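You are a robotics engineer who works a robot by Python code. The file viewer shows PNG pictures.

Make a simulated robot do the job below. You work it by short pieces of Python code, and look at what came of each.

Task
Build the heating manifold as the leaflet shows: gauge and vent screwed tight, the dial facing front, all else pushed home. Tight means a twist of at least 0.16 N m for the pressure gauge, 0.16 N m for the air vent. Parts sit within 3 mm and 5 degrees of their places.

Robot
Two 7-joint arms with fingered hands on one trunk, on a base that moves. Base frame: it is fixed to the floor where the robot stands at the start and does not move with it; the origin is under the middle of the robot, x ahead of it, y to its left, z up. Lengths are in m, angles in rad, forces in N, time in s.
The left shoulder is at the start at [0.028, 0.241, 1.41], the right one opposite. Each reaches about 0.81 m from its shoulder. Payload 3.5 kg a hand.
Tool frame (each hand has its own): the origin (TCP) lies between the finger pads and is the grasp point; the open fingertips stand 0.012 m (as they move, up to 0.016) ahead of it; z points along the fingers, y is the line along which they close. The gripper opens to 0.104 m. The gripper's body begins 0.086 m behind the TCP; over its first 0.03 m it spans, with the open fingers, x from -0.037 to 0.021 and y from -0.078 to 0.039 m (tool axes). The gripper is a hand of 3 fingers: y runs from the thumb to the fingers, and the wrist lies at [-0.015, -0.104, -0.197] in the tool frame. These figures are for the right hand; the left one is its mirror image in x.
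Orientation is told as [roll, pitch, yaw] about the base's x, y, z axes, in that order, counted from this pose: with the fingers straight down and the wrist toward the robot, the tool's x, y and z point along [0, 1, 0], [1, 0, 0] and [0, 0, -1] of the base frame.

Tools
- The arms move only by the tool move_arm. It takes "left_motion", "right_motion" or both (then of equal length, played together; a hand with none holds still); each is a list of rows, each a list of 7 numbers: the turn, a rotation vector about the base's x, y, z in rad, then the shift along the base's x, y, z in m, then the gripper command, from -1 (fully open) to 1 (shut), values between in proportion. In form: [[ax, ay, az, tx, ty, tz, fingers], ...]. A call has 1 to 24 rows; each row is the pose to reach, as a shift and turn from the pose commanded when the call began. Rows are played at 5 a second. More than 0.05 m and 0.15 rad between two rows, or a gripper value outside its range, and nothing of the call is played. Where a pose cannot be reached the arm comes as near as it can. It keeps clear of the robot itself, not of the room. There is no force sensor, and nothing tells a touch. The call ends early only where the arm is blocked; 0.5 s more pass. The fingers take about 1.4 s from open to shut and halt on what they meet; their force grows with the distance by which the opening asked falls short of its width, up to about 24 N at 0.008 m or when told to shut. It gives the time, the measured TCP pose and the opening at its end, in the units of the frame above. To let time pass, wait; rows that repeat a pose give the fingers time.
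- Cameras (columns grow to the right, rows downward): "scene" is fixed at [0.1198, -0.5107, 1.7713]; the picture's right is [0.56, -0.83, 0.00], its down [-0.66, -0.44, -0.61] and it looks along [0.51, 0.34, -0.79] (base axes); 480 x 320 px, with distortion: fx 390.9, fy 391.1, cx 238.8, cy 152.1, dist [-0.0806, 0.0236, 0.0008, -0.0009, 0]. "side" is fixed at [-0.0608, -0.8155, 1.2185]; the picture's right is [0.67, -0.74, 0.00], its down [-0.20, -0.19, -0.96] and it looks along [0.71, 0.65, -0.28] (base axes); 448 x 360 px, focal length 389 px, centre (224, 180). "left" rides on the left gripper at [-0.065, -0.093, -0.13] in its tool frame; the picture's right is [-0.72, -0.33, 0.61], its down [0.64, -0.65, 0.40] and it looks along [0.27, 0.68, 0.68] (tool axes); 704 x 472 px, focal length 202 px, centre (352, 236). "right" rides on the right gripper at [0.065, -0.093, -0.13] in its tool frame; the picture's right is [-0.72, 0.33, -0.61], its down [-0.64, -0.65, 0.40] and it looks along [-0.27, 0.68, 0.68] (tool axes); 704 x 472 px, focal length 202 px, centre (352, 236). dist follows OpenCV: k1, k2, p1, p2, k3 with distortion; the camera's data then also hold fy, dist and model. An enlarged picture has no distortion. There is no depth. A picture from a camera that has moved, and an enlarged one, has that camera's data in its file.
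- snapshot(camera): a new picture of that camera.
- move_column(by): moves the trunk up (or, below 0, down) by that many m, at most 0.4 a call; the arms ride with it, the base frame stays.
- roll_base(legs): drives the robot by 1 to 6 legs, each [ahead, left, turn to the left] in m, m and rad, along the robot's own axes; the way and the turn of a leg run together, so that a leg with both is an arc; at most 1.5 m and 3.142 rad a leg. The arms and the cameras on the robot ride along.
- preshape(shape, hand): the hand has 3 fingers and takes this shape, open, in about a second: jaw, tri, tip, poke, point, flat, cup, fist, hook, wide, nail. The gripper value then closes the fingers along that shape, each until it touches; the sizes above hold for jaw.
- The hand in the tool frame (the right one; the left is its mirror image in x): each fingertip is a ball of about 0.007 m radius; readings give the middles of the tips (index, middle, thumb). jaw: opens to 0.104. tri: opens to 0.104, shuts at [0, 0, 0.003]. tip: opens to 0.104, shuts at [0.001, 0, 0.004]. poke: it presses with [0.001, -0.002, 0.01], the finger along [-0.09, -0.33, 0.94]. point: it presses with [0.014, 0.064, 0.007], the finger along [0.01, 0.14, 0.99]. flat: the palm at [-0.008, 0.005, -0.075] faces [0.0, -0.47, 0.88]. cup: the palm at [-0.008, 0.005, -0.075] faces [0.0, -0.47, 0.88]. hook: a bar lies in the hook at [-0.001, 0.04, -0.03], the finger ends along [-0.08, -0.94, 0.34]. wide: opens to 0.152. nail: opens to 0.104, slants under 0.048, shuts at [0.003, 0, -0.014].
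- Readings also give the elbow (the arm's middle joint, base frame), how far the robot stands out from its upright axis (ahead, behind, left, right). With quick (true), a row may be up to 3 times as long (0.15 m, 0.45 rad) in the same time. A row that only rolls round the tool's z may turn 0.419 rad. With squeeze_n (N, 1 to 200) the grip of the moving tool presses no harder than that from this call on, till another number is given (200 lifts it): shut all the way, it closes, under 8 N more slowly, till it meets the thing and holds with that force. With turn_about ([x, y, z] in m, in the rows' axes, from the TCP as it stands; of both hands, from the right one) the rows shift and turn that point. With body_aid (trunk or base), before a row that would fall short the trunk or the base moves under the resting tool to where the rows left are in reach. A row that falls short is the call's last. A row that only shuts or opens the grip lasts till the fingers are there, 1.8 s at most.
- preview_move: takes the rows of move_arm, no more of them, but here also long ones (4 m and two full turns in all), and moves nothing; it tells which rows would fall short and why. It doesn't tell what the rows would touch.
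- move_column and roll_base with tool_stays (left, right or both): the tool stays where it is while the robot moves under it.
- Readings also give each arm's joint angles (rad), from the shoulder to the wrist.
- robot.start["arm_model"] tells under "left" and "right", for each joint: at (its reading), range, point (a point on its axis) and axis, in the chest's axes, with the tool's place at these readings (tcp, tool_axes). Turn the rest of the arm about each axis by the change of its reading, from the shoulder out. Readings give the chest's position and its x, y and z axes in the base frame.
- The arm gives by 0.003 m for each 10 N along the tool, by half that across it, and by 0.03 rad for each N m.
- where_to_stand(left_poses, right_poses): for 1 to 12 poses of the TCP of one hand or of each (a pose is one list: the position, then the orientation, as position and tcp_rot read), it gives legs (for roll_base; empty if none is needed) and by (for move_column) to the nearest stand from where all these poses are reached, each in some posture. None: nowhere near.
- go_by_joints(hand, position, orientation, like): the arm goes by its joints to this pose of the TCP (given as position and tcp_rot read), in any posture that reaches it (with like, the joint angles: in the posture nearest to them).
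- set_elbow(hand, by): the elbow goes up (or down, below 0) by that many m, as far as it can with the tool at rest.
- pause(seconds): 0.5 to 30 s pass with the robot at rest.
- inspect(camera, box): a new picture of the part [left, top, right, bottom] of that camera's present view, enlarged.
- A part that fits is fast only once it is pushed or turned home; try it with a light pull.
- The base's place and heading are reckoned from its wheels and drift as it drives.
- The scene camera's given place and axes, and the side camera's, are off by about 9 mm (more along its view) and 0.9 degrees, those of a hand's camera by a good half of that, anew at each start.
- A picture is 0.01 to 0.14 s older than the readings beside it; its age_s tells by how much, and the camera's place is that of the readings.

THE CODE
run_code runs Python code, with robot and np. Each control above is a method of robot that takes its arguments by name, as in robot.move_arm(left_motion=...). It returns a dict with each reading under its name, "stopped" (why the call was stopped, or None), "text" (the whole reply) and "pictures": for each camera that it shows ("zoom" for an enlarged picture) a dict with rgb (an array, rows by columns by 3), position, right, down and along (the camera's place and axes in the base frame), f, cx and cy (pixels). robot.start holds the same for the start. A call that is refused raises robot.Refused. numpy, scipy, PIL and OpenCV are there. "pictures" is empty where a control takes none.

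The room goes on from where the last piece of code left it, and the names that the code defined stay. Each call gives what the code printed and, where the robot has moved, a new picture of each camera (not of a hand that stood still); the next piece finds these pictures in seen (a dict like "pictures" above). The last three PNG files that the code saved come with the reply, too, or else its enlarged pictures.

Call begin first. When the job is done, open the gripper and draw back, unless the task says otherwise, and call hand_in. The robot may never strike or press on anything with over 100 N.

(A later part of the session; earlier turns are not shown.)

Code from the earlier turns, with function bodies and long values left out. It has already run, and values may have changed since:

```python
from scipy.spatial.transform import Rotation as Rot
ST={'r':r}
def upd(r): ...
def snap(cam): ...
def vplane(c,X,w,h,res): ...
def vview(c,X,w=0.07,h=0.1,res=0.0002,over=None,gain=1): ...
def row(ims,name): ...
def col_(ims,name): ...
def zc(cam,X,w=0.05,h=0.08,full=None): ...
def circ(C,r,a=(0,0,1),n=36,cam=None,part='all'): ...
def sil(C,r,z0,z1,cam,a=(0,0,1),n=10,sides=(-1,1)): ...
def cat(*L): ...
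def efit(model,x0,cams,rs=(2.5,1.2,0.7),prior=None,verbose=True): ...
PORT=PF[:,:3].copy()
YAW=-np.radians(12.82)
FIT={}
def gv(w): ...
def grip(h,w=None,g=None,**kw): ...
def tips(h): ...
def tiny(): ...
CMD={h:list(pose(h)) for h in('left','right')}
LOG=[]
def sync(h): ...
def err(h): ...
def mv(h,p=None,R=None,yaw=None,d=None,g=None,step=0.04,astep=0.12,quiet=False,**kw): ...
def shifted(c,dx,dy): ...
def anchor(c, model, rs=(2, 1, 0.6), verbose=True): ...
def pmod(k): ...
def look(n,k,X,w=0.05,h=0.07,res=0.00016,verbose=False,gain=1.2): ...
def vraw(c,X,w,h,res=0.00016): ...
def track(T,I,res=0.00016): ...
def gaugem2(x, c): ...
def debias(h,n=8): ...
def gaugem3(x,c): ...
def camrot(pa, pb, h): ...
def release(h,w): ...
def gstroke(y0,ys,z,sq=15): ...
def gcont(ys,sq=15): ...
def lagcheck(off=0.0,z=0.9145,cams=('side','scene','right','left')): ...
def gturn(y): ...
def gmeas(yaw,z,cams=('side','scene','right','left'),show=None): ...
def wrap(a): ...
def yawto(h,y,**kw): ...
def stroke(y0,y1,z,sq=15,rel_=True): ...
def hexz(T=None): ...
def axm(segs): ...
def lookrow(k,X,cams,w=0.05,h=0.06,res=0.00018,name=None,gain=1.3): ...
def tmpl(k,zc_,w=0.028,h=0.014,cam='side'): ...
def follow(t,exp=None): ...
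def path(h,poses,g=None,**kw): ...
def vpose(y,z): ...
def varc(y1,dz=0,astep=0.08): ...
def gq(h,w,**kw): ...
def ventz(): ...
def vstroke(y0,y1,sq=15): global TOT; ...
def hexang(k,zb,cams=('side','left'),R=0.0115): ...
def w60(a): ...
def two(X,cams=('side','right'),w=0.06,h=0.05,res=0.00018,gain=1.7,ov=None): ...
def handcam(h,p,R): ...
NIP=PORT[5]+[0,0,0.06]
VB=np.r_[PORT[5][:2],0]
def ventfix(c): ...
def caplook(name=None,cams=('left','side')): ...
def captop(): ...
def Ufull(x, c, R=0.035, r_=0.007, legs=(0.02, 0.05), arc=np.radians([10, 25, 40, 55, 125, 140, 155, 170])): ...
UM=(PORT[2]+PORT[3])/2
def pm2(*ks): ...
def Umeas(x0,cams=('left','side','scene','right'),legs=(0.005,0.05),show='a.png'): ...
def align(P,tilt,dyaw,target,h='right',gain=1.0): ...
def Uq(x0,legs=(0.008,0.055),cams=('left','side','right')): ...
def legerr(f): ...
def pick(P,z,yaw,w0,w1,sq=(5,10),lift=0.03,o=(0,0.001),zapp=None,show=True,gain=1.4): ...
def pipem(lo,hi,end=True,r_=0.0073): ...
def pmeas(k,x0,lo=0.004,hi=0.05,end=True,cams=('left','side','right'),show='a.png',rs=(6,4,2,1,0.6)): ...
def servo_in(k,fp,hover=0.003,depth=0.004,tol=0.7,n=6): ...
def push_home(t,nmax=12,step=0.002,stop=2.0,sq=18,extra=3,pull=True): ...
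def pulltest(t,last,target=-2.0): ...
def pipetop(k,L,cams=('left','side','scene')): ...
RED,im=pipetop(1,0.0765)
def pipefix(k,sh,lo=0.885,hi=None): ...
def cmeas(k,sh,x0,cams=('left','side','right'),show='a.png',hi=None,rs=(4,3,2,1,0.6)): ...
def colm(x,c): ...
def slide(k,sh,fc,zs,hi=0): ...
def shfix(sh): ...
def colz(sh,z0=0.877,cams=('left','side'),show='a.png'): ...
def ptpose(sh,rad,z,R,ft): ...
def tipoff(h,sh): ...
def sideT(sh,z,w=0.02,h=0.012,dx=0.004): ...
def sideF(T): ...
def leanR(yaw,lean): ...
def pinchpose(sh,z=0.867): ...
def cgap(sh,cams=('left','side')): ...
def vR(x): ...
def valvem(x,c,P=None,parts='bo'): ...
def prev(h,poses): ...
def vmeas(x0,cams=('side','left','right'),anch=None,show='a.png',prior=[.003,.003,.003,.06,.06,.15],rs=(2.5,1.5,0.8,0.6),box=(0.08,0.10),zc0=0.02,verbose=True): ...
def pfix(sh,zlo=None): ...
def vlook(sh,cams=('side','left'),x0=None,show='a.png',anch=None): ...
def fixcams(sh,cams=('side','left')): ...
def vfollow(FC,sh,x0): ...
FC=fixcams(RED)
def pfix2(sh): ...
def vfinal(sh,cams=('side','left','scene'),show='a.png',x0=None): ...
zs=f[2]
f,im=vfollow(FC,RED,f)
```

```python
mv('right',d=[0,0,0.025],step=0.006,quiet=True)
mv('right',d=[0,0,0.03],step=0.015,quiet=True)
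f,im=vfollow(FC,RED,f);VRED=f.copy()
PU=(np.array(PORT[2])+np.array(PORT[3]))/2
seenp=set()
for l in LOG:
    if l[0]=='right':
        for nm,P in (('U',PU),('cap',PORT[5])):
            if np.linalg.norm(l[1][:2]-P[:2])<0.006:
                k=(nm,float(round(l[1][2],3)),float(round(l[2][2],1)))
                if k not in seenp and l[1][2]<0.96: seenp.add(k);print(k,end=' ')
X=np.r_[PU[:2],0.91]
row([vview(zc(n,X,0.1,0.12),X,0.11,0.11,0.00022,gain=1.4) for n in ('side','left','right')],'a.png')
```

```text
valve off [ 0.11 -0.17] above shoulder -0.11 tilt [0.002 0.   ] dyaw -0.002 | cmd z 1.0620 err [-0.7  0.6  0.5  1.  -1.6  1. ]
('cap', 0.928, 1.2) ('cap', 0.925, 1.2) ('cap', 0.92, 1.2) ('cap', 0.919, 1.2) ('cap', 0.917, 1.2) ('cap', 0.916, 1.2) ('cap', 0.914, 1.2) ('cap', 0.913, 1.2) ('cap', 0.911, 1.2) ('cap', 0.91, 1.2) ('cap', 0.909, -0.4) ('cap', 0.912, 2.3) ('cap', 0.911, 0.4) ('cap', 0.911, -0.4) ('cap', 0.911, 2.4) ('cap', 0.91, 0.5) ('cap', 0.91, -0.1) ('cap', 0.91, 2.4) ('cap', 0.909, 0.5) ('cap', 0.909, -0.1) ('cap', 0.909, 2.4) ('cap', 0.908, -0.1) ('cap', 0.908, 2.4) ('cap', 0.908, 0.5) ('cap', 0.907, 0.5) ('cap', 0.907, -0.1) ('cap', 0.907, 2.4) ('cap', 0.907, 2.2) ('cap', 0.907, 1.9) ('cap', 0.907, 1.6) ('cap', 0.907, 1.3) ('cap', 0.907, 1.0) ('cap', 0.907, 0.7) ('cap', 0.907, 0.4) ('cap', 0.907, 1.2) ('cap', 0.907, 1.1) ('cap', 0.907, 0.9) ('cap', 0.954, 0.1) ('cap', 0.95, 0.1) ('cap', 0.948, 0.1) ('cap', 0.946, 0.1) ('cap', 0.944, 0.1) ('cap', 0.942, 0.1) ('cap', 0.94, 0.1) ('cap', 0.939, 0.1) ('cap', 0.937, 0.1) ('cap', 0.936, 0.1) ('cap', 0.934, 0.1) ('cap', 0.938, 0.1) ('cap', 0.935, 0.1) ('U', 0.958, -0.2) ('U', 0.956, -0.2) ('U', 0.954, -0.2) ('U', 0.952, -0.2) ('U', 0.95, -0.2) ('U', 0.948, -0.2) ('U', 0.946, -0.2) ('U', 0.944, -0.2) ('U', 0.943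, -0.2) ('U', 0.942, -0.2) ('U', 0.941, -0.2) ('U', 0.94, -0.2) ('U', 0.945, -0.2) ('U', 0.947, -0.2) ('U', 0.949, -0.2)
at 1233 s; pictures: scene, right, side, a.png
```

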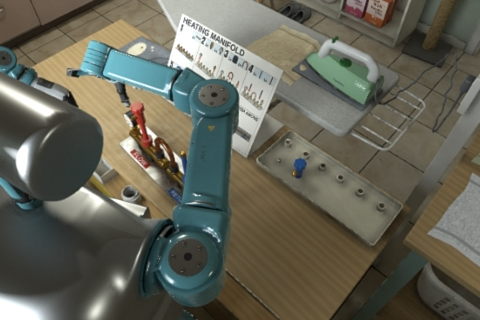

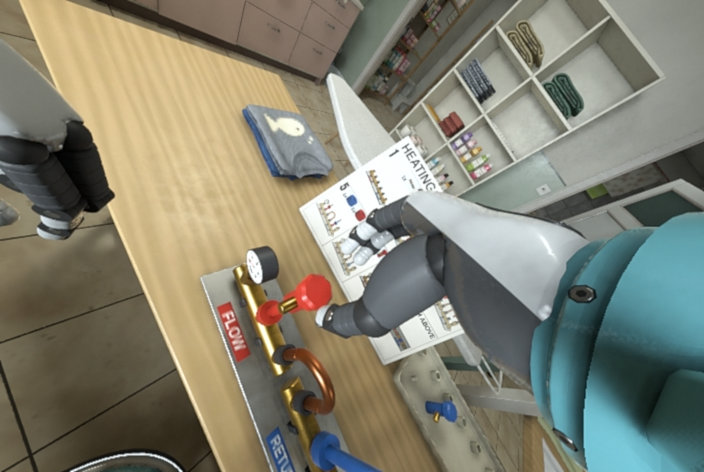

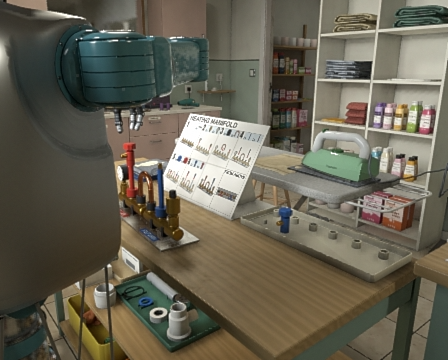

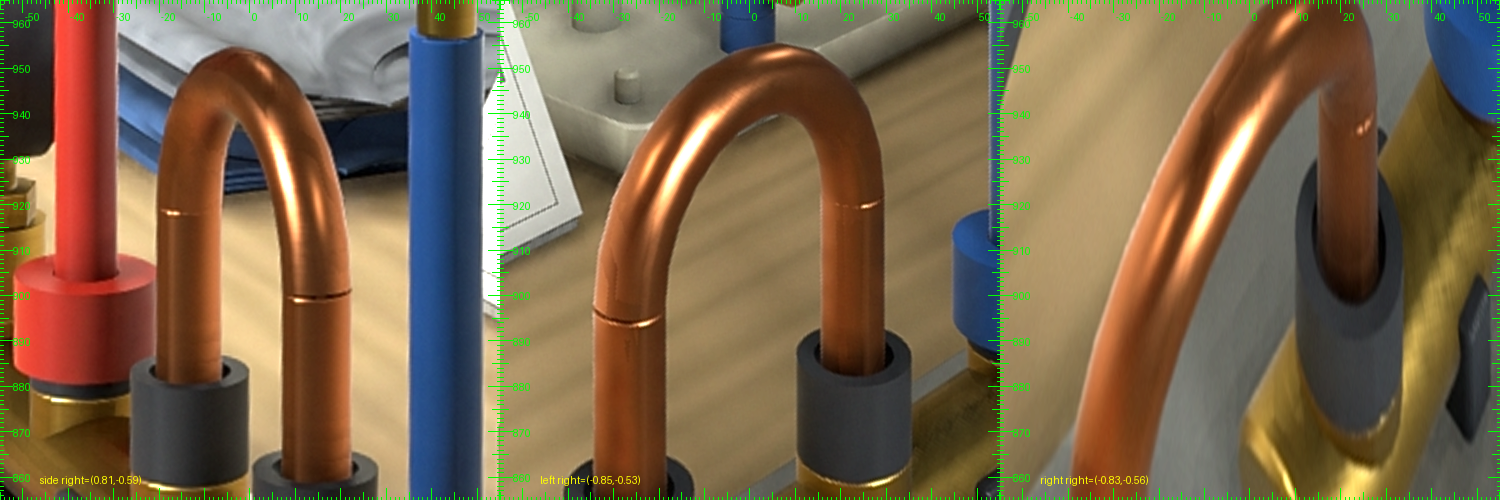

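```python
print(UM,FIT['U'])
Ls=[l for l in LOG if l[0]=='right' and np.linalg.norm(l[1][:2]-PU[:2])<0.006 and l[1][2]<0.96]
for l in Ls[-6:]: print(l[1],l[2].round(3),l[3].round(1))
mv('right',np.r_[PU[:2],1.062],step=0.025,quiet=True)
mv('right',yaw=YAW,g=gv(0.034),quiet=True)
mv('right',np.r_[PU[:2],1.0],step=0.015)
mv('right',np.r_[PU[:2],0.97],step=0.01)
print(tips('right'))
X=np.r_[PU[:2],0.99]
row([vview(zc(n,X,0.2,0.2),X,0.24,0.2,0.0004,gain=1.4) for n in ('side','left')],'a.png')
```

```text
[0.562  0.0454 0.8731] [ 0.8474 -0.2393 -0.1621  0.0349  0.007 ]
[0.5631 0.0444 0.9459] [ 0.012 -0.055 -0.223] [ 0.9 -0.8  1.1 -1.5 -0.1 -2.8]
[0.5631 0.0444 0.9471] [ 0.012 -0.055 -0.223] [ 0.7 -0.9  0.1  0.5 -0.6 -2.6]
[0.5631 0.0444 0.9483] [ 0.012 -0.055 -0.223] [ 0.8 -0.9 -0.9 -1.5 -0.1 -2.8]
[0.5631 0.0444 0.9493] [ 0.012 -0.055 -0.223] [ 1.2 -0.1 -2.  -4.   2.5 -0.9]
[0.5631 0.0444 0.9443] [ 0.012 -0.055 -0.223] [ 1.7 -0.7  2.1 -0.1  1.6 -2.7]
[0.5631 0.0444 0.9463] [ 0.012 -0.055 -0.223] [ 1.6 -0.7  0.2 -1.   1.8 -2.8]
right cmd [0.562  0.0454 1.    ] [ 0.     0.    -0.224] err [ 0.4 -0.2  1.4  1.6  2.7  0.7] w 0.0331
right cmd [0.562  0.0454 0.97  ] [ 0.     0.    -0.224] err [ 1.6  1.4 -0.5  2.8  3.5  0.7] w 0.0331
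[[0.5883 0.0506 0.9655]
 [0.5847 0.0334 0.9658]
 [0.5394 0.0522 0.9665]]
at 1239 s; pictures: scene, right, side, a.png
```

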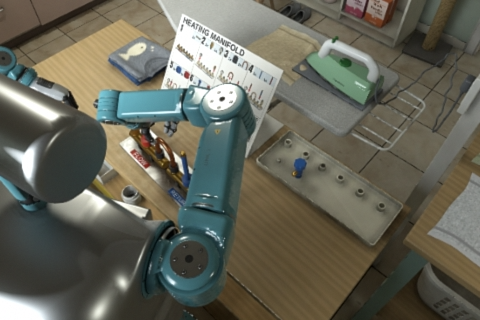

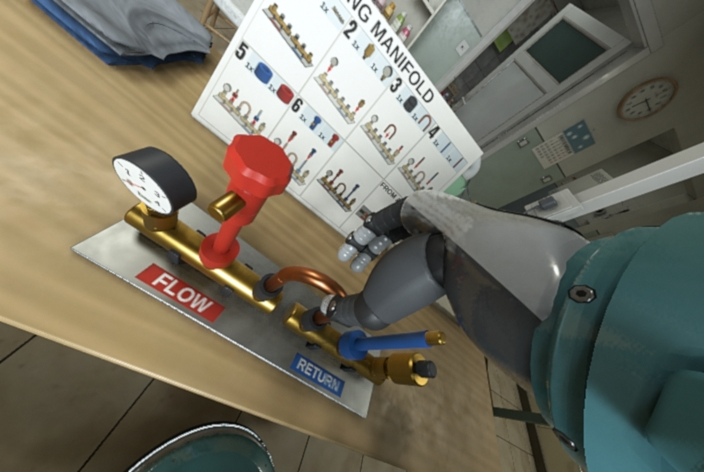

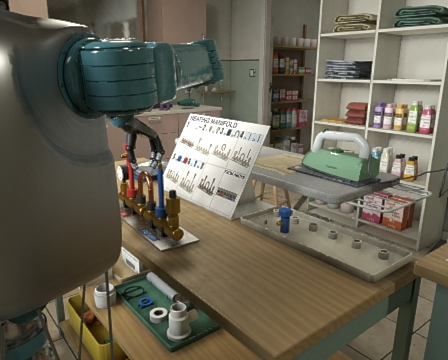

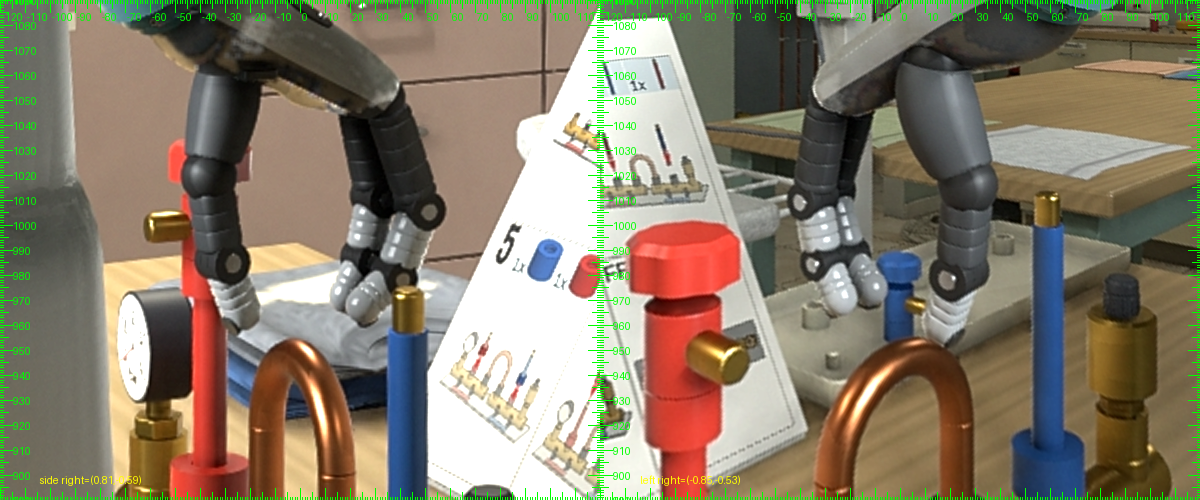

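```python
GU=np.r_[PU[:2],0.9485]
mv('right',GU+[0,0,0.008],step=0.008,quiet=True);e1=err('right')
mv('right',GU+[0,0,0.003],step=0.005,quiet=True);e2=err('right');print(e1.round(1),e2.round(1))
mv('right',GU-np.r_[(e1+e2)[:2]/2000*0.7,0],step=0.004)
tU=tmpl(3,0.911);follow(tU,0)
u0=Uq(np.r_[UM-[0,0,0.022],YAW,0,0,0.060],legs=(0.03,0.055),cams=('left','side'))
gq('right',0.018,squeeze_n=3);upd(robot.pause(seconds=0.5));print(ST['r']['right_grip_width']);follow(tU,0)
grip('right',g=1.0,squeeze_n=3);upd(robot.pause(seconds=0.5));follow(tU,0)
grip('right',g=1.0,squeeze_n=6);follow(tU,0)
grip('right',g=1.0,squeeze_n=10);follow(tU,0)
for i in range(3):
    mv('right',d=[0,0,0.0008],step=0.001,quiet=True);r_=follow(tU,0)
    if r_[1]>0.6: print('LOOSE');break
u1=Uq(u0,legs=(0.03,0.055),cams=('left','side'))
X=np.r_[PU[:2],0.93]
row([vview(zc(n,X,0.1,0.1),X,0.1,0.1,0.00022,gain=1.4) for n in ('side','left')],'a.png')
```

```text
[ 1.9  1.8 -0.6  3.4  1.3  2.7] [1.8 0.6 0.4 3.4 1.3 2.7]
right cmd [0.5606 0.0445 0.9485] [ 0.     0.    -0.224] err [-0.2  0.8  1.3  3.4  1.3  2.7] w 0.0331
   hand dz 0.0  part dx 0.0 dz 0.0  q 1.00 [-0.2  0.8  1.3  3.4  1.3  2.7]
off [ -0.2  -0.3 -23.5] yaw 0.008 tilt [-0.003  0.004] [[0.0092, 0.0233, 0.0039], [-0.0084, 0.0236, 0.0036], [-0.0001, -0.0248, 0.0031]] 1240.6
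0.0197
   hand dz 0.0  part dx 0.0 dz 0.0  q 1.00 [-0.   0.7  1.3  3.4  1.3  2.7]
right grip 0.0104 [[0.009, 0.0121, 0.0042], [-0.0082, 0.0129, 0.0049], [0.0003, -0.0134, 0.0037]] [0.563, 0.0452, 0.9494] [0.0, 0.0, -0.224] [] None
   hand dz 0.0  part dx 0.0 dz 0.0  q 1.00 [ 2.4  0.7  0.8 -0.4 -2.  -0.2]
right grip 0.0106 [[0.009, 0.0121, 0.0042], [-0.0087, 0.012, 0.0042], [0.0003, -0.0133, 0.0027]] [0.563, 0.0453, 0.9493] [0.0, -0.002, -0.224] [] None
   hand dz 0.0  part dx -0.0 dz 0.0  q 1.00 [ 2.4  0.8  0.8 -0.4 -2.  -0.2]
right grip 0.0103 [[0.009, 0.0121, 0.0042], [-0.0085, 0.012, 0.0038], [0.0003, -0.0133, 0.0027]] [0.5628, 0.0451, 0.9492] [0.0, 0.0, -0.224] [] None
   hand dz 0.0  part dx 0.0 dz 0.0  q 1.00 [ 2.2  0.6  0.7  0.   0.  -0.2]
   hand dz 0.8  part dx 0.0 dz 0.0  q 1.00 [ 2.1  0.8  0.  -0.4 -2.  -0.2]
   hand dz 1.6  part dx 0.0 dz 0.0  q 1.00 [ 2.1  0.6 -0.6  2.5 -2.6  2.8]
   hand dz 2.4  part dx 0.0 dz 0.0  q 1.00 [ 2.1  0.6 -1.3  1.5 -2.4  2.8]
off [ -0.   -0.3 -22.5] yaw 0.008 tilt [-0.002 -0.001] [[0.0095, 0.012, 0.0047], [-0.0085, 0.012, 0.0038], [0.0001, -0.0117, 0.0027]] 1245.8
at 1246 s; pictures: scene, right, side, a.png
```

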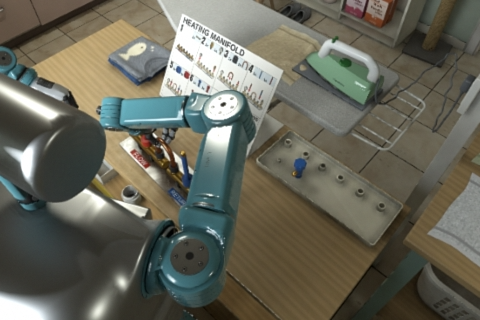

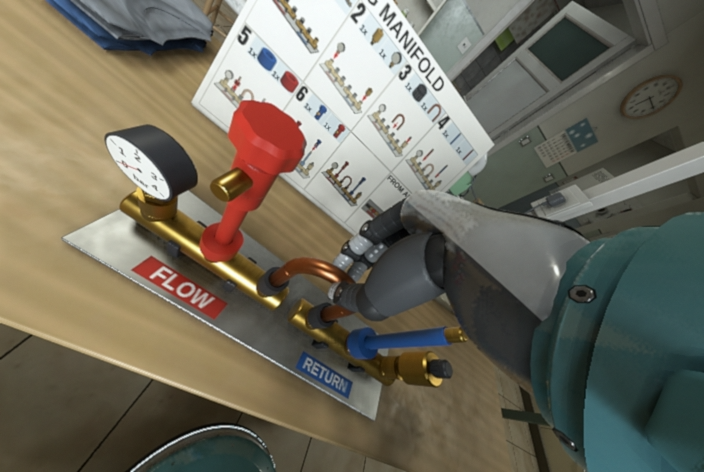

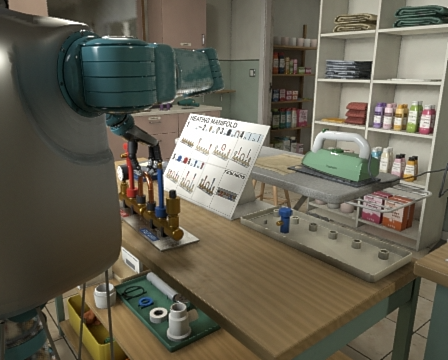

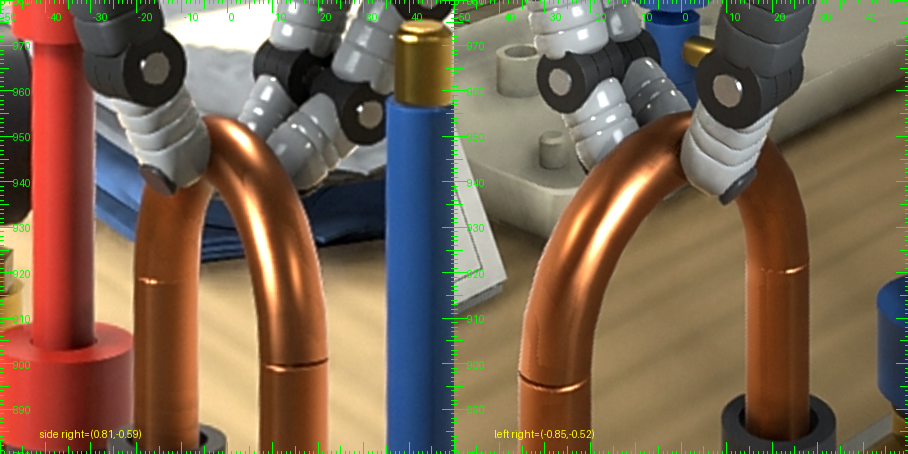

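```python
def softopen(h,w,check=None):
    for sq in (8,5,3,1.5):
        gq(h,0.0,squeeze_n=sq);upd(robot.pause(seconds=0.5))
    if check: check()
    gq(h,w)
    if check: check()
    print('open',ST['r'][h+'_grip_width'])
mv('right',d=[0.001,0,-0.003],step=0.001,quiet=True);follow(tU,0)
softopen('right',0.034,lambda: follow(tU,0))
mv('right',d=[0,0,0.02],step=0.006,quiet=True)
mv('right',d=[0,0,0.09],step=0.02,quiet=True);follow(tU,0)
Lc=[l for l in LOG if l[0]=='right' and np.linalg.norm(l[1][:2]-PORT[5][:2])<0.006 and l[1][2]<0.96]
for l in Lc[-6:]: print(l[1],l[2].round(3),l[3].round(1))
print(NIP)
mv('right',[0.60,-0.10,1.06],yaw=0.1,step=0.025,quiet=True)
mv('right',np.r_[PORT[5][:2],1.04],step=0.02,quiet=True)
mv('right',np.r_[PORT[5][:2],0.97],step=0.015)
X=np.r_[PORT[5][:2],0.97]
row([vview(zc(n,X,0.15,0.16),X,0.2,0.16,0.00035,gain=1.4) for n in ('side','left')],'a.png')
```

```text
hand dz -0.6  part dx -0.0 dz 0.0  q 1.00 [ 1.5  0.4  1.2  2.5 -2.6  2.8]
   hand dz -0.6  part dx 0.0 dz 0.0  q 1.00 [ 1.6 -0.8  1.5  3.1  0.3 -1.3]
   hand dz -0.6  part dx 0.0 dz 0.0  q 1.00 [-0.4  0.6 -1.4  2.6  2.5  2.7]
open 0.0303
   hand dz 109.4  part dx 0.0 dz -0.0  q 1.00 [0.9 0.3 1.  2.6 2.5 2.7]
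[ 0.5238 -0.1142  0.934 ] [0.  0.  0.1] [ 0.2  0.1  2.9  2.4 -3.8  2. ]
[ 0.5238 -0.1142  0.9375] [0.  0.  0.1] [ 0.3  0.1  0.2  0.2 -2.   2. ]
[ 0.5238 -0.1142  0.939 ] [0.  0.  0.1] [ 1.4 -0.8 -1.1  0.8  2.1  4. ]
[ 0.5238 -0.1142  0.94  ] [0.  0.  0.1] [ 1.5 -0.5 -2.1 -1.3  2.9  2. ]
[ 0.5238 -0.1142  0.935 ] [0.  0.  0.1] [ 0.1 -1.2  1.8  0.4 -4.   2. ]
[ 0.5238 -0.1142  0.937 ] [0.  0.  0.1] [ 0.2 -1.1  0.   0.2 -2.   2. ]
[ 0.5254 -0.1156  0.9331]
right cmd [ 0.5254 -0.1156  0.97  ] [0.  0.  0.1] err [ 0.7  0.3  1.1  0.   0.  -4. ] w 0.0303
at 1260 s; pictures: scene, right, side, a.png
```

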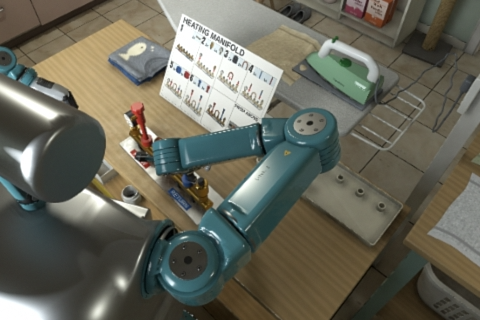

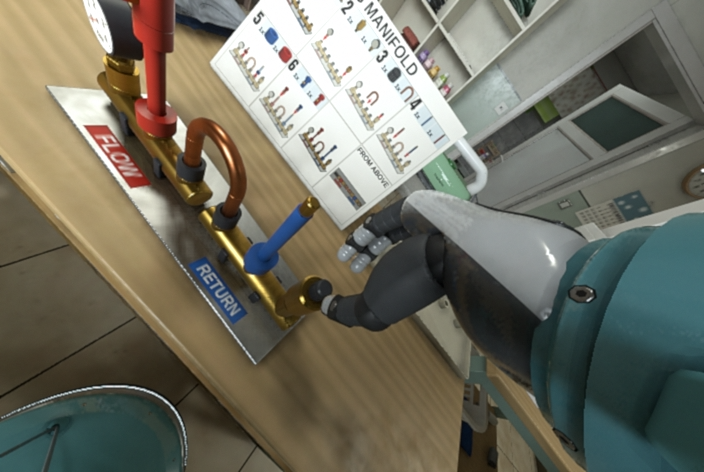

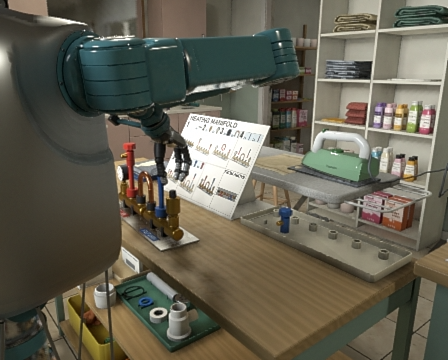

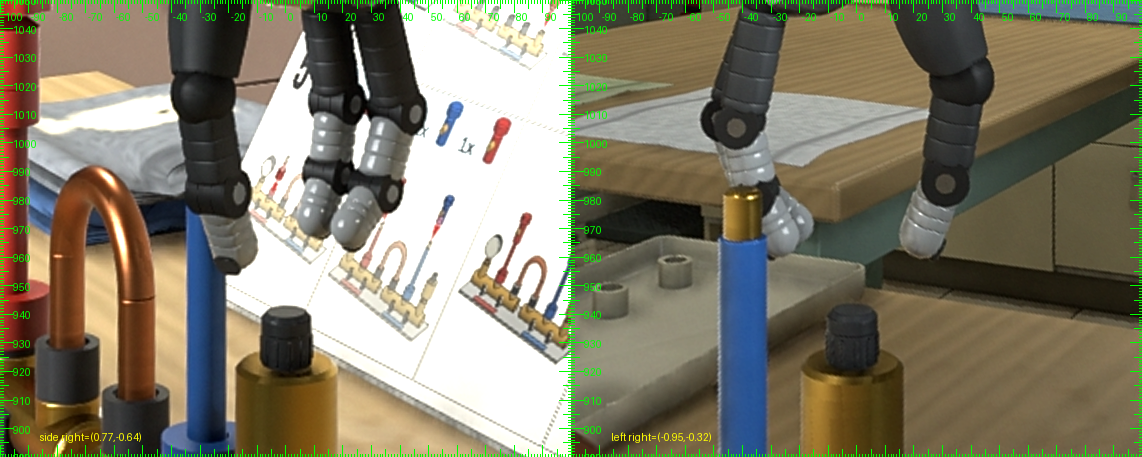

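```python
GC=np.array([0.5246,-0.1156,0.9372])
mv('right',GC+[0,0,0.014],step=0.008,quiet=True);e1=err('right')
mv('right',GC+[0,0,0.006],step=0.005,quiet=True);e2=err('right');print(e1.round(1),e2.round(1))
mv('right',GC-np.r_[(e1+e2)[:2]/2000*0.6,0],step=0.004)
gq('right',0.022,squeeze_n=3);upd(robot.pause(seconds=0.5));print(ST['r']['right_grip_width'])
XC=np.r_[PORT[5][:2],0.93]
FCc={n:(snap(n),) for n in ('side','left')}
def capv():
    out=[]
    for n in ('side','left'):
        c=zc(n,XC,0.04,0.05,full=FCc[n][0])
        if len(FCc[n])==1: FCc[n]=(FCc[n][0],c)
        for k in ('position','right','down','along'): c[k]=FCc[n][1][k]
        out.append(c)
    return out
c0=capv()
row([vview(c,XC,0.05,0.04,0.0001,gain=1.8) for c in c0],'a.png')
```

```text
[ 0.4  1.3 -0.2  0.   0.  -3. ] [ 0.5  1.8  0.1  0.   0.  -3. ]
right cmd [ 0.5243 -0.1165  0.9372] [0.  0.  0.1] err [ 0.6  0.5  0.4  0.   0.  -4. ] w 0.0303
0.0238
at 1264 s; pictures: scene, right, side, a.png
```

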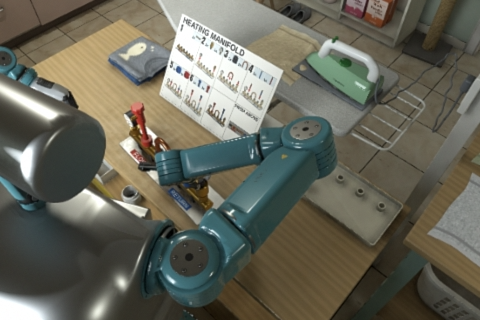

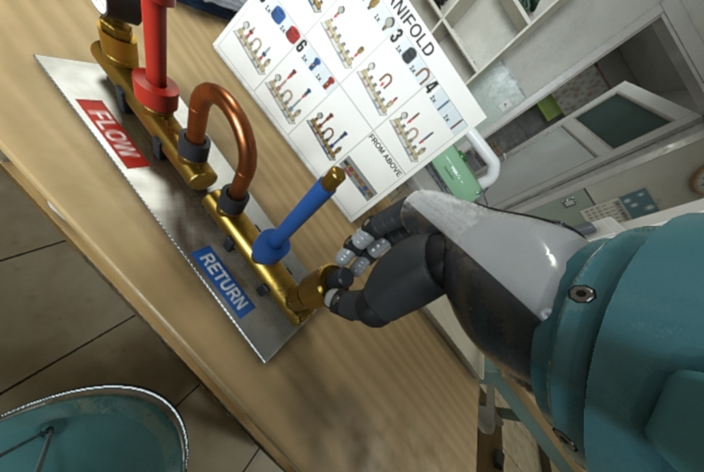

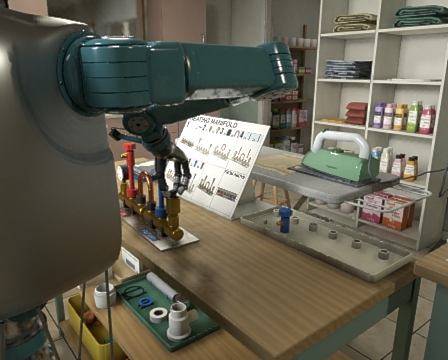

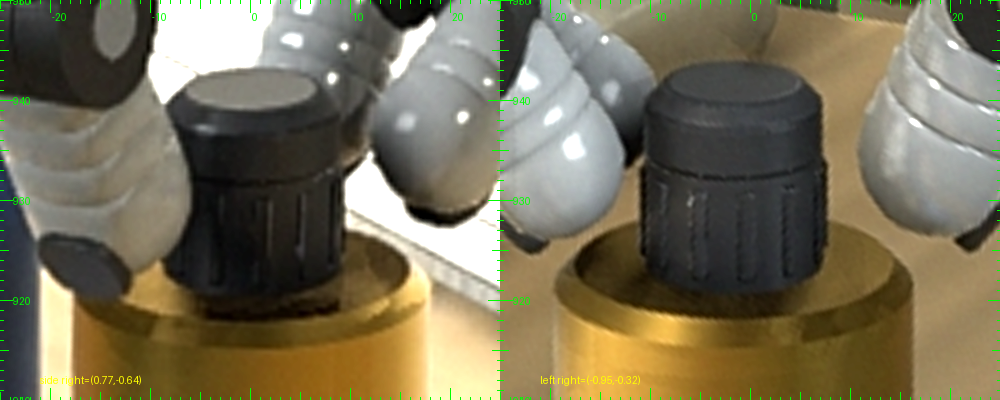

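```python
def offX(c,X,du,z):
    pl=vplane(c,X,0.02,0.02,0.0001);return np.r_[X[:2],z]+pl['u']*du
XT=[offX(c0[0],XC,0.0015,0.9335),offX(c0[1],XC,-0.0015,0.9325)]
TT=[vraw(c,X,0.009,0.017,0.0001) for c,X in zip(c0,XT)]
def capf():
    cs=capv();r=[track(T,vraw(c,X,0.013,0.025,0.0001),0.0001) for T,c,X in zip(TT,cs,XT)]
    print('   cap side',r[0].round(2),'left',r[1].round(2),'cmd z %.4f'%CMD['right'][0][2],err('right').round(1));return r,cs
capf()
grip('right',g=1.0,squeeze_n=3);upd(robot.pause(seconds=0.5));capf()
grip('right',g=1.0,squeeze_n=6);capf()
grip('right',g=1.0,squeeze_n=9);capf()
for i in range(3):
    mv('right',d=[0,0,0.0007],step=0.001,quiet=True);r_,cs=capf()
    if r_[0][1]>0.6: print('LOOSE');break
row([vview(c,XC,0.05,0.04,0.0001,gain=1.8) for c in cs],'a.png')
```

```text
cap side [-0.05 -0.    1.  ] left [-0.05 -0.    0.99] cmd z 0.9372 [ 0.6  0.4  0.5  0.   0.  -3. ]
right grip 0.0133 [[0.0095, 0.0125, 0.0047], [-0.0092, 0.0128, 0.0044], [0.0006, -0.0152, 0.0027]] [0.526, -0.1169, 0.9365] [0.0, 0.0, 0.097] [] None
   cap side [0.6  0.07 0.96] left [0.16 0.04 0.8 ] cmd z 0.9372 [ 1.6 -0.4 -0.7  0.   0.  -4. ]
right grip 0.0119 [[0.0087, 0.0121, 0.0036], [-0.0092, 0.0127, 0.0031], [-0.0006, -0.0143, 0.0033]] [0.5257, -0.1168, 0.9365] [0.0, 0.0, 0.097] [] None
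   cap side [0.93 0.1  0.95] left [0.08 0.03 0.82] cmd z 0.9372 [ 1.4 -0.3 -0.7  0.   0.  -3. ]
right grip 0.0117 [[0.0087, 0.0121, 0.0036], [-0.0078, 0.0123, 0.0036], [0.0004, -0.0135, 0.0019]] [0.5258, -0.1168, 0.9364] [0.0, 0.0, 0.097] [] None
   cap side [1.09 0.1  0.95] left [0.31 0.09 0.81] cmd z 0.9372 [ 1.5 -0.3 -0.8  0.   0.  -3. ]
   cap side [1.13 0.12 0.94] left [0.21 0.1  0.81] cmd z 0.9379 [ 1.5 -0.4 -1.1  0.   0.  -3. ]
   cap side [1.15 0.15 0.94] left [0.27 0.11 0.82] cmd z 0.9386 [ 0.9  0.3 -0.5 -0.2  2.  -3. ]
   cap side [1.76 1.67 0.91] left [0.33 1.18 0.66] cmd z 0.9393 [ 1.2  0.7  0.3  0.   0.  -3. ]
LOOSE
at 1270 s; pictures: scene, right, side, a.png
```

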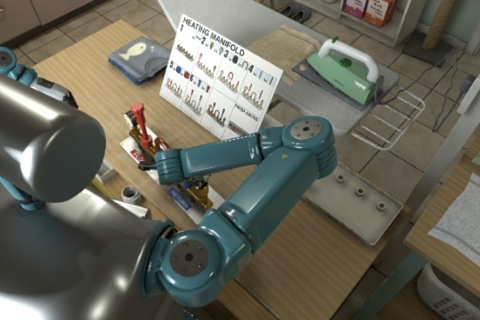

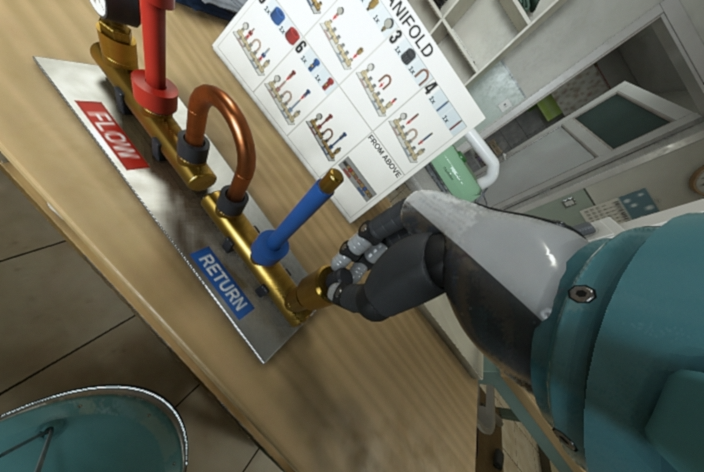

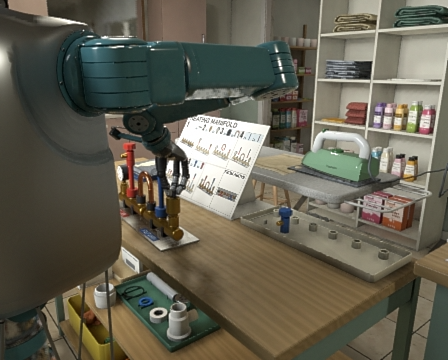

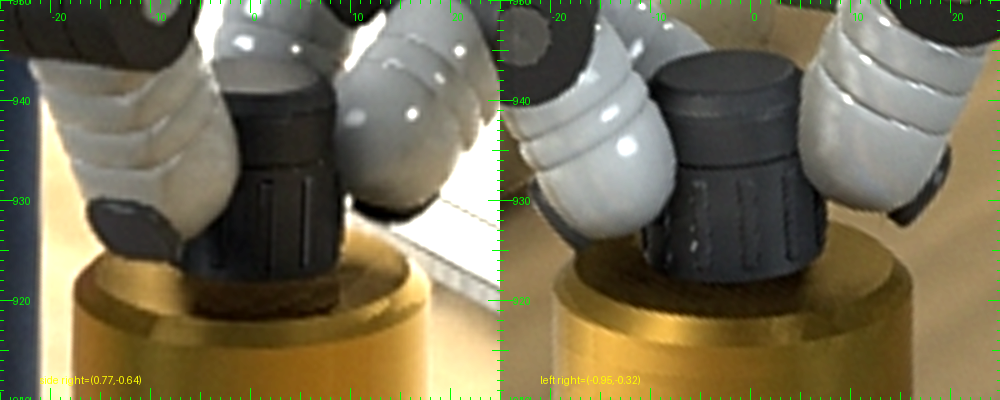

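```python
def capfit(cs,x0=None):
    def m(x,c):
        a=Rot.from_rotvec([x[3],x[4],0]).apply([0,0,1.]);B=np.array(x[:3])
        return cat(circ(B,x[5],a,cam=c,part='near',n=30)[0:2],circ(B+a*x[6],x[7],a,n=30),circ(B+a*x[8],0.0088,a,cam=c,part='near',n=14))
    x0=np.r_[PORT[5][:2],0.9230,0,0,0.0085,0.0185,0.0065,0.0113] if x0 is None else x0
    return m,x0
m,x0=capfit(c0)
c0a=[anchor(c,lambda cc: cat(sil(VB,0.018,0.907,0.916,cc,n=8),circ(VB+[0,0,0.9215],0.0180,cam=cc,part='near',n=24)),verbose=True) for c in c0]
CP0=efit(m,x0,c0,prior=[.001,.001,.002,.05,.05,.001,.002,.001,.002],rs=(1.5,1,0.6))
im0=row([vview(c,XC,0.05,0.04,0.0001,gain=1.8,over=m(CP0,c)[0]) for c in c0],None)
def capm(x0=None):
    cs=capv();f=efit(m,CP0 if x0 is None else x0,cs,prior=[.001,.001,.002,.06,.06,1e-6,1e-6,1e-6,1e-6],rs=(1.8,1.1,0.6),verbose=False)
    print('   cap d',((f[:3]-CP0[:3])*1000).round(2),'tilt',f[3:5].round(3),'cmd z %.4f'%CMD['right'][0][2],err('right').round(1))
    return f,row([vview(c,XC,0.05,0.04,0.0001,gain=1.8,over=m(f,c)[0]) for c in cs],None)
fc,im=capm(CP0+np.r_[0,0,0.0013,np.zeros(6)])
for i in range(8):
    mv('right',d=[0,0,-0.001],step=0.001,quiet=True);fc,im=capm()
    if err('right')[2]>3.3: break
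col_([im0,im],'a.png');print(ST['r']['right_fingertips'])
```

```text
side anchor mm [0.11 0.27]
left anchor mm [-1.75 -0.32]
fit [ 0.5261 -0.1161  0.9237 -0.0119 -0.0207  0.0095  0.0176  0.0071  0.0113] n 92 / 104 med mm 0.11 inl 0.75
   cap d [ 1.31 -0.06  1.16] tilt [-0.021 -0.002] cmd z 0.9393 [ 1.2  0.7  0.3  0.   0.  -3. ]
   cap d [1.13 0.22 0.41] tilt [-0.039 -0.012] cmd z 0.9383 [ 1.8 -0.2 -0.6  0.   0.  -4. ]
   cap d [ 1.   -0.04  0.17] tilt [-0.023 -0.028] cmd z 0.9373 [ 1.3 -0.6  0.1  0.2 -2.  -3. ]
   cap d [ 1.28  0.32 -0.  ] tilt [-0.003 -0.066] cmd z 0.9363 [ 0.3  1.2  1.2  0.   0.  -3. ]
   cap d [ 1.19  0.13 -0.04] tilt [-0.002 -0.05 ] cmd z 0.9353 [ 0.3  1.2  1.9  0.   0.  -3. ]
   cap d [ 1.16  0.18 -0.14] tilt [ 0.014 -0.024] cmd z 0.9343 [ 0.5 -1.3  1.7  0.2 -2.  -3. ]
   cap d [ 1.06  0.28 -0.12] tilt [ 0.006 -0.031] cmd z 0.9333 [ 0.5 -1.3  2.3  2.2 -1.8 -3. ]
   cap d [ 1.2   0.12 -0.08] tilt [ 0.001 -0.04 ] cmd z 0.9323 [ 0.5 -1.6  3.3  5.4 -3.5 -1. ]
   cap d [ 1.16  0.89 -0.11] tilt [ 0.004 -0.055] cmd z 0.9313 [ 0.2  0.9  3.1  5.4 -3.5 -1. ]
[[0.0091, 0.0105, 0.0047], [-0.009, 0.0102, 0.0033], [0.0007, -0.0138, 0.0033]]
at 1274 s; pictures: scene, right, side, a.png
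```

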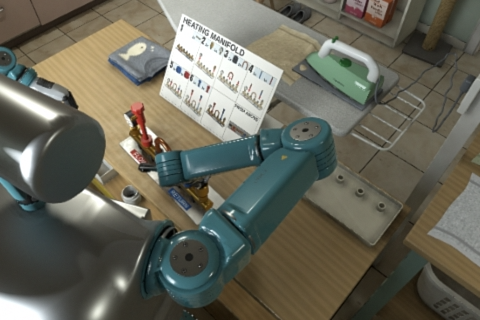

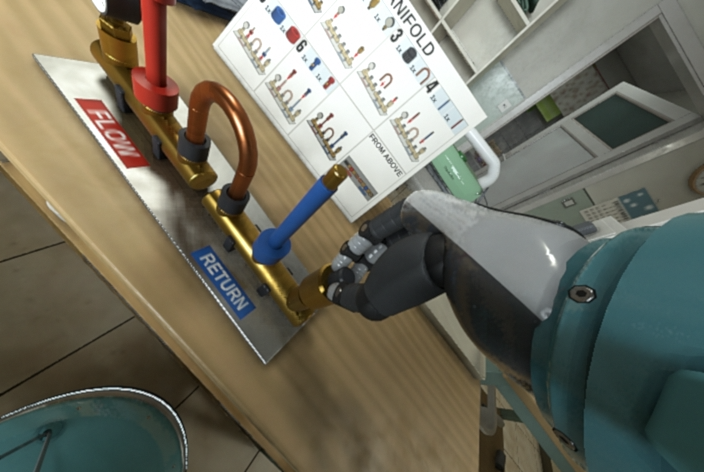

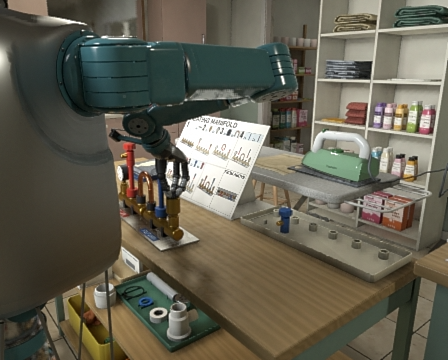

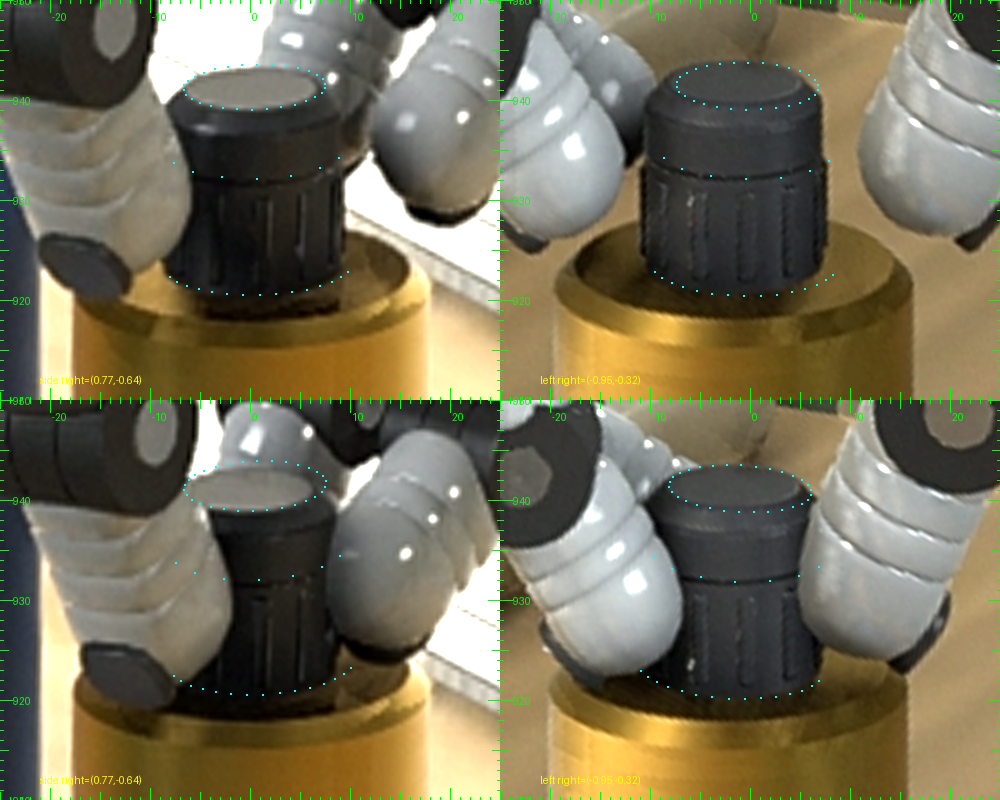

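```python
c1=capv()
XT=[offX(c1[0],XC,0.002,0.9335),offX(c1[1],XC,-0.0015,0.9345)]
TT=[vraw(c1[0],XT[0],0.007,0.016,0.0001),vraw(c1[1],XT[1],0.009,0.016,0.0001)]
def capf():
    cs=capv();r=[track(T,vraw(c,X,T.shape[1]*0.0001+0.004,0.024,0.0001),0.0001) for T,c,X in zip(TT,cs,XT)]
    print('   cap side',r[0].round(2),'left',r[1].round(2),'cmd z %.4f'%CMD['right'][0][2],err('right').round(1));return r,cs
capf()
for i in range(7):
    ez=err('right')[2];d=min(0.0015,max(0.0007,(ez+1.6)/1000*0.5))
    mv('right',d=[0,0,d],step=0.001,quiet=True);r_,cs=capf()
    if r_[0][1]>0.6: print('LOOSE');break
    if err('right')[2]<-1.5: break
row([vview(c,XC,0.05,0.04,0.0001,gain=1.8) for c in cs],'a.png')
```

```text
cap side [ 0.06 -0.    1.  ] left [-0.05  0.    0.98] cmd z 0.9313 [ 0.2  0.9  3.1  5.4 -3.5 -1. ]
   cap side [0.04 0.02 1.  ] left [ 0.27 -0.18  0.97] cmd z 0.9328 [-0.   1.1  1.6  3.2 -1.7 -1. ]
   cap side [ 0.04 -0.01  1.  ] left [0.38 0.2  0.96] cmd z 0.9343 [ 0.4  0.7  2.   1.   0.1 -1. ]
   cap side [0.87 0.77 0.99] left [0.41 1.2  0.94] cmd z 0.9358 [ 1.1 -0.9 -0.1 -1.  -0.1 -1. ]
LOOSE
at 1276 s; pictures: scene, side, a.png
```

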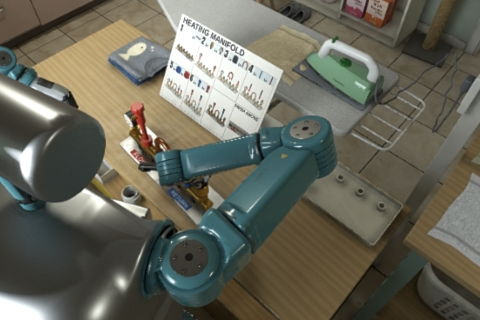

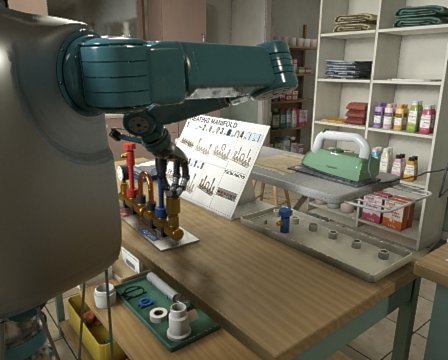

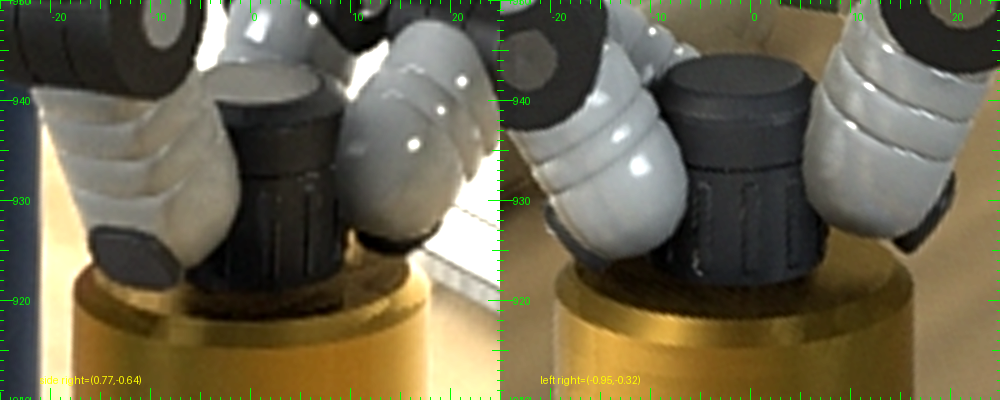

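```python
mv('right',d=[0,0,-0.0018],step=0.001,quiet=True);capf()
softopen('right',0.032,capf)
mv('right',d=[0,0,0.03],step=0.006,quiet=True)
cA=capv()
XT=[offX(cA[0],XC,0.0,0.9285),offX(cA[1],XC,-0.0015,0.9285)]
TT=[vraw(cA[0],XT[0],0.016,0.016,0.0001),vraw(cA[1],XT[1],0.016,0.016,0.0001)]
grip('right',g=1.0,squeeze_n=10)
ft=np.array(ST['r']['right_fingertips']);print(ft)
A=2*(ft[1:,:2]-ft[0,:2]);cc=np.linalg.solve(A,(ft[1:,:2]**2).sum(1)-(ft[0,:2]**2).sum());print('circumcentre',cc,np.linalg.norm(ft[0,:2]-cc))
Rc=CMD['right'][1];PC=np.r_[PORT[5][:2],0]-Rc@np.r_[cc,0]
mv('right',PC+[0,0,0.960],step=0.004);mv('right',PC+[0,0,0.9555],step=0.003);r_,cs=capf()
col_([row([vview(c,XC,0.05,0.04,0.0001,gain=1.8) for c in cA],None),row([vview(c,XC+[0,0,0.008],0.05,0.045,0.0001,gain=1.8) for c in cs],None)],'a.png')
```

```text
cap side [ 0.77 -0.02  0.99] left [0.23 0.39 0.96] cmd z 0.9340 [ 0.8  0.2  1.5 -1.  -0.1 -1. ]
   cap side [ 0.72 -0.06  0.99] left [0.53 0.48 0.95] cmd z 0.9340 [ 0.9  0.4  1.  -1.  -0.1 -1. ]
   cap side [ 1.17 -0.01  0.97] left [0.2  0.4  0.83] cmd z 0.9340 [ 0.3 -0.5  0.1 -1.  -0.1 -1. ]
open 0.0311
right grip 0.0 [[0.0091, 0.0039, 0.0043], [-0.0091, 0.0033, 0.004], [-0.0004, -0.0038, 0.0027]] [0.5243, -0.1163, 0.9652] [-0.001, 0.0, 0.099] [] None
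[[ 0.0091  0.0039  0.0043]
 [-0.0091  0.0033  0.004 ]
 [-0.0004 -0.0038  0.0027]]
circumcentre [-0.0001  0.0055] 0.00930004377823327
right cmd [ 0.5199 -0.1161  0.96  ] [0.  0.  0.1] err [-0.1  0.2  0.8 -1.  -0.1 -1. ] w 0.0
right cmd [ 0.5199 -0.1161  0.9555] [0.  0.  0.1] err [-0.1 -0.4  0.1 -1.  -0.1 -1. ] w 0.0
   cap side [-0.   -0.02  0.98] left [-0.01  0.01  0.98] cmd z 0.9555 [-0.1 -0.4  0.1 -1.  -0.1 -1. ]
at 1287 s; pictures: scene, right, side, a.png
```

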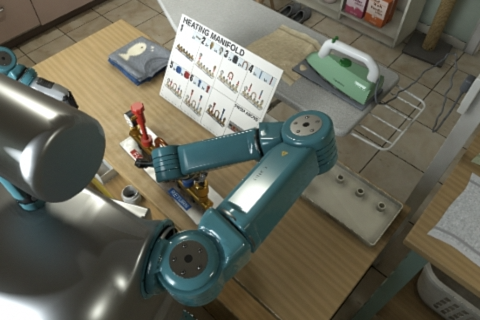

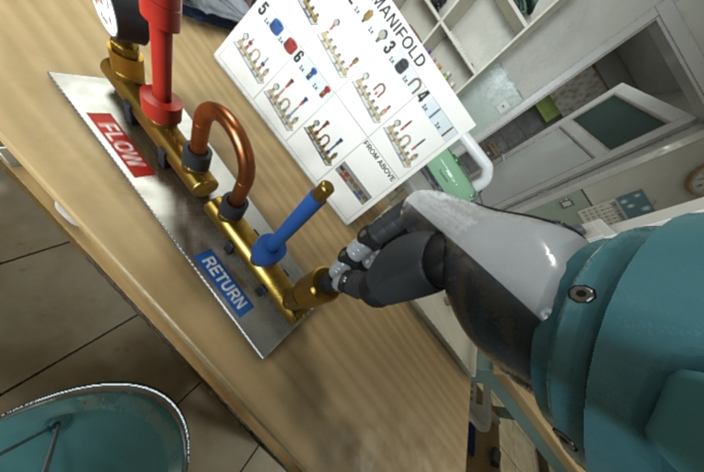

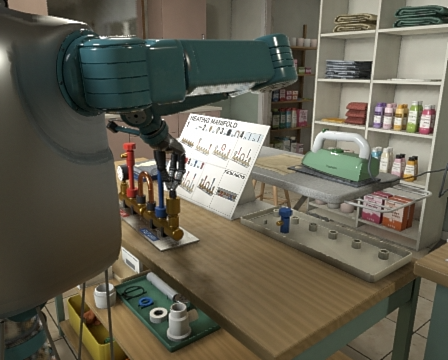

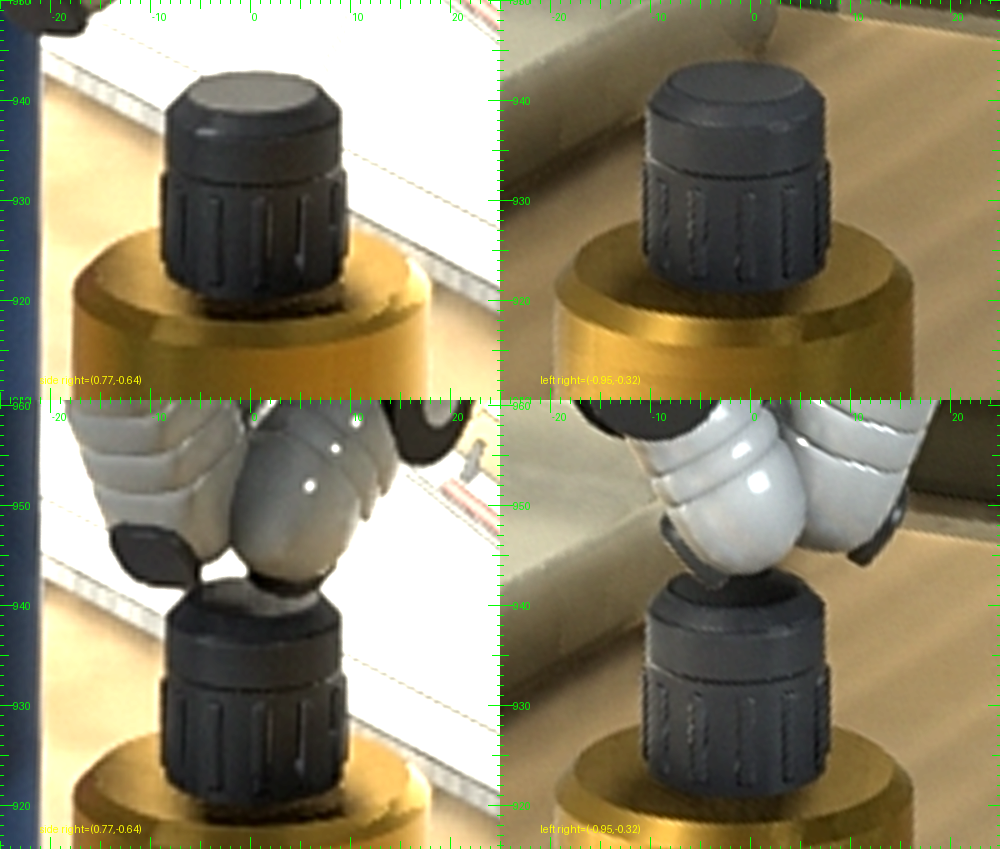

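```python
mv('right',d=[0.001,0,-0.002],step=0.001,quiet=True);capf()
for i in range(12):
    mv('right',d=[0,0,-0.001],step=0.001,quiet=True);r_,cs=capf()
    if err('right')[2]>4.8: break
print(ST['r']['right_fingertips'])
row([vview(c,XC+[0,0,0.005],0.05,0.045,0.0001,gain=1.8) for c in cs],'a.png')
```

```text
cap side [-0.   -0.02  0.98] left [-0.04  0.01  0.95] cmd z 0.9535 [-1.  -0.3 -0.2 -1.  -0.1 -1. ]
   cap side [ 0.01 -0.05  0.96] left [-0.02 -0.02  0.95] cmd z 0.9525 [ 0.1 -0.2  0.9 -1.  -0.1 -1. ]
   cap side [-0.   -0.06  0.94] left [-0.06 -0.03  0.93] cmd z 0.9515 [ 1.4  0.6 -0.5  1.2 -1.9 -1. ]
   cap side [-0.   -0.06  0.95] left [-0.08  0.01  0.93] cmd z 0.9505 [ 1.3  0.6  0.4  1.   0.1 -1. ]
   cap side [-0.   -0.08  0.95] left [-0.15 -0.08  0.86] cmd z 0.9495 [ 1.4  0.7  1.3  1.2 -1.9 -1. ]
   cap side [-0.01 -0.09  0.94] left [-0.27 -0.15  0.87] cmd z 0.9485 [ 1.7  0.9  2.2  1.4 -3.9 -1. ]
   cap side [-0.01 -0.1   0.93] left [-0.41 -0.19  0.88] cmd z 0.9475 [ 1.4  1.8  3.6  3.6 -5.7 -3. ]
   cap side [-0.   -0.1   0.93] left [-0.48 -0.19  0.89] cmd z 0.9465 [ 1.4  1.8  4.6  3.7 -6.7 -4. ]
   cap side [-0.01 -0.11  0.91] left [-0.59 -0.3   0.86] cmd z 0.9455 [  1.6   1.9   5.4   5.1 -10.6  -5. ]
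[[0.0081, 0.0029, 0.0035], [-0.0079, 0.0025, 0.0031], [0.0001, -0.0039, 0.0031]]
at 1291 s; pictures: scene, right, side, a.png
```

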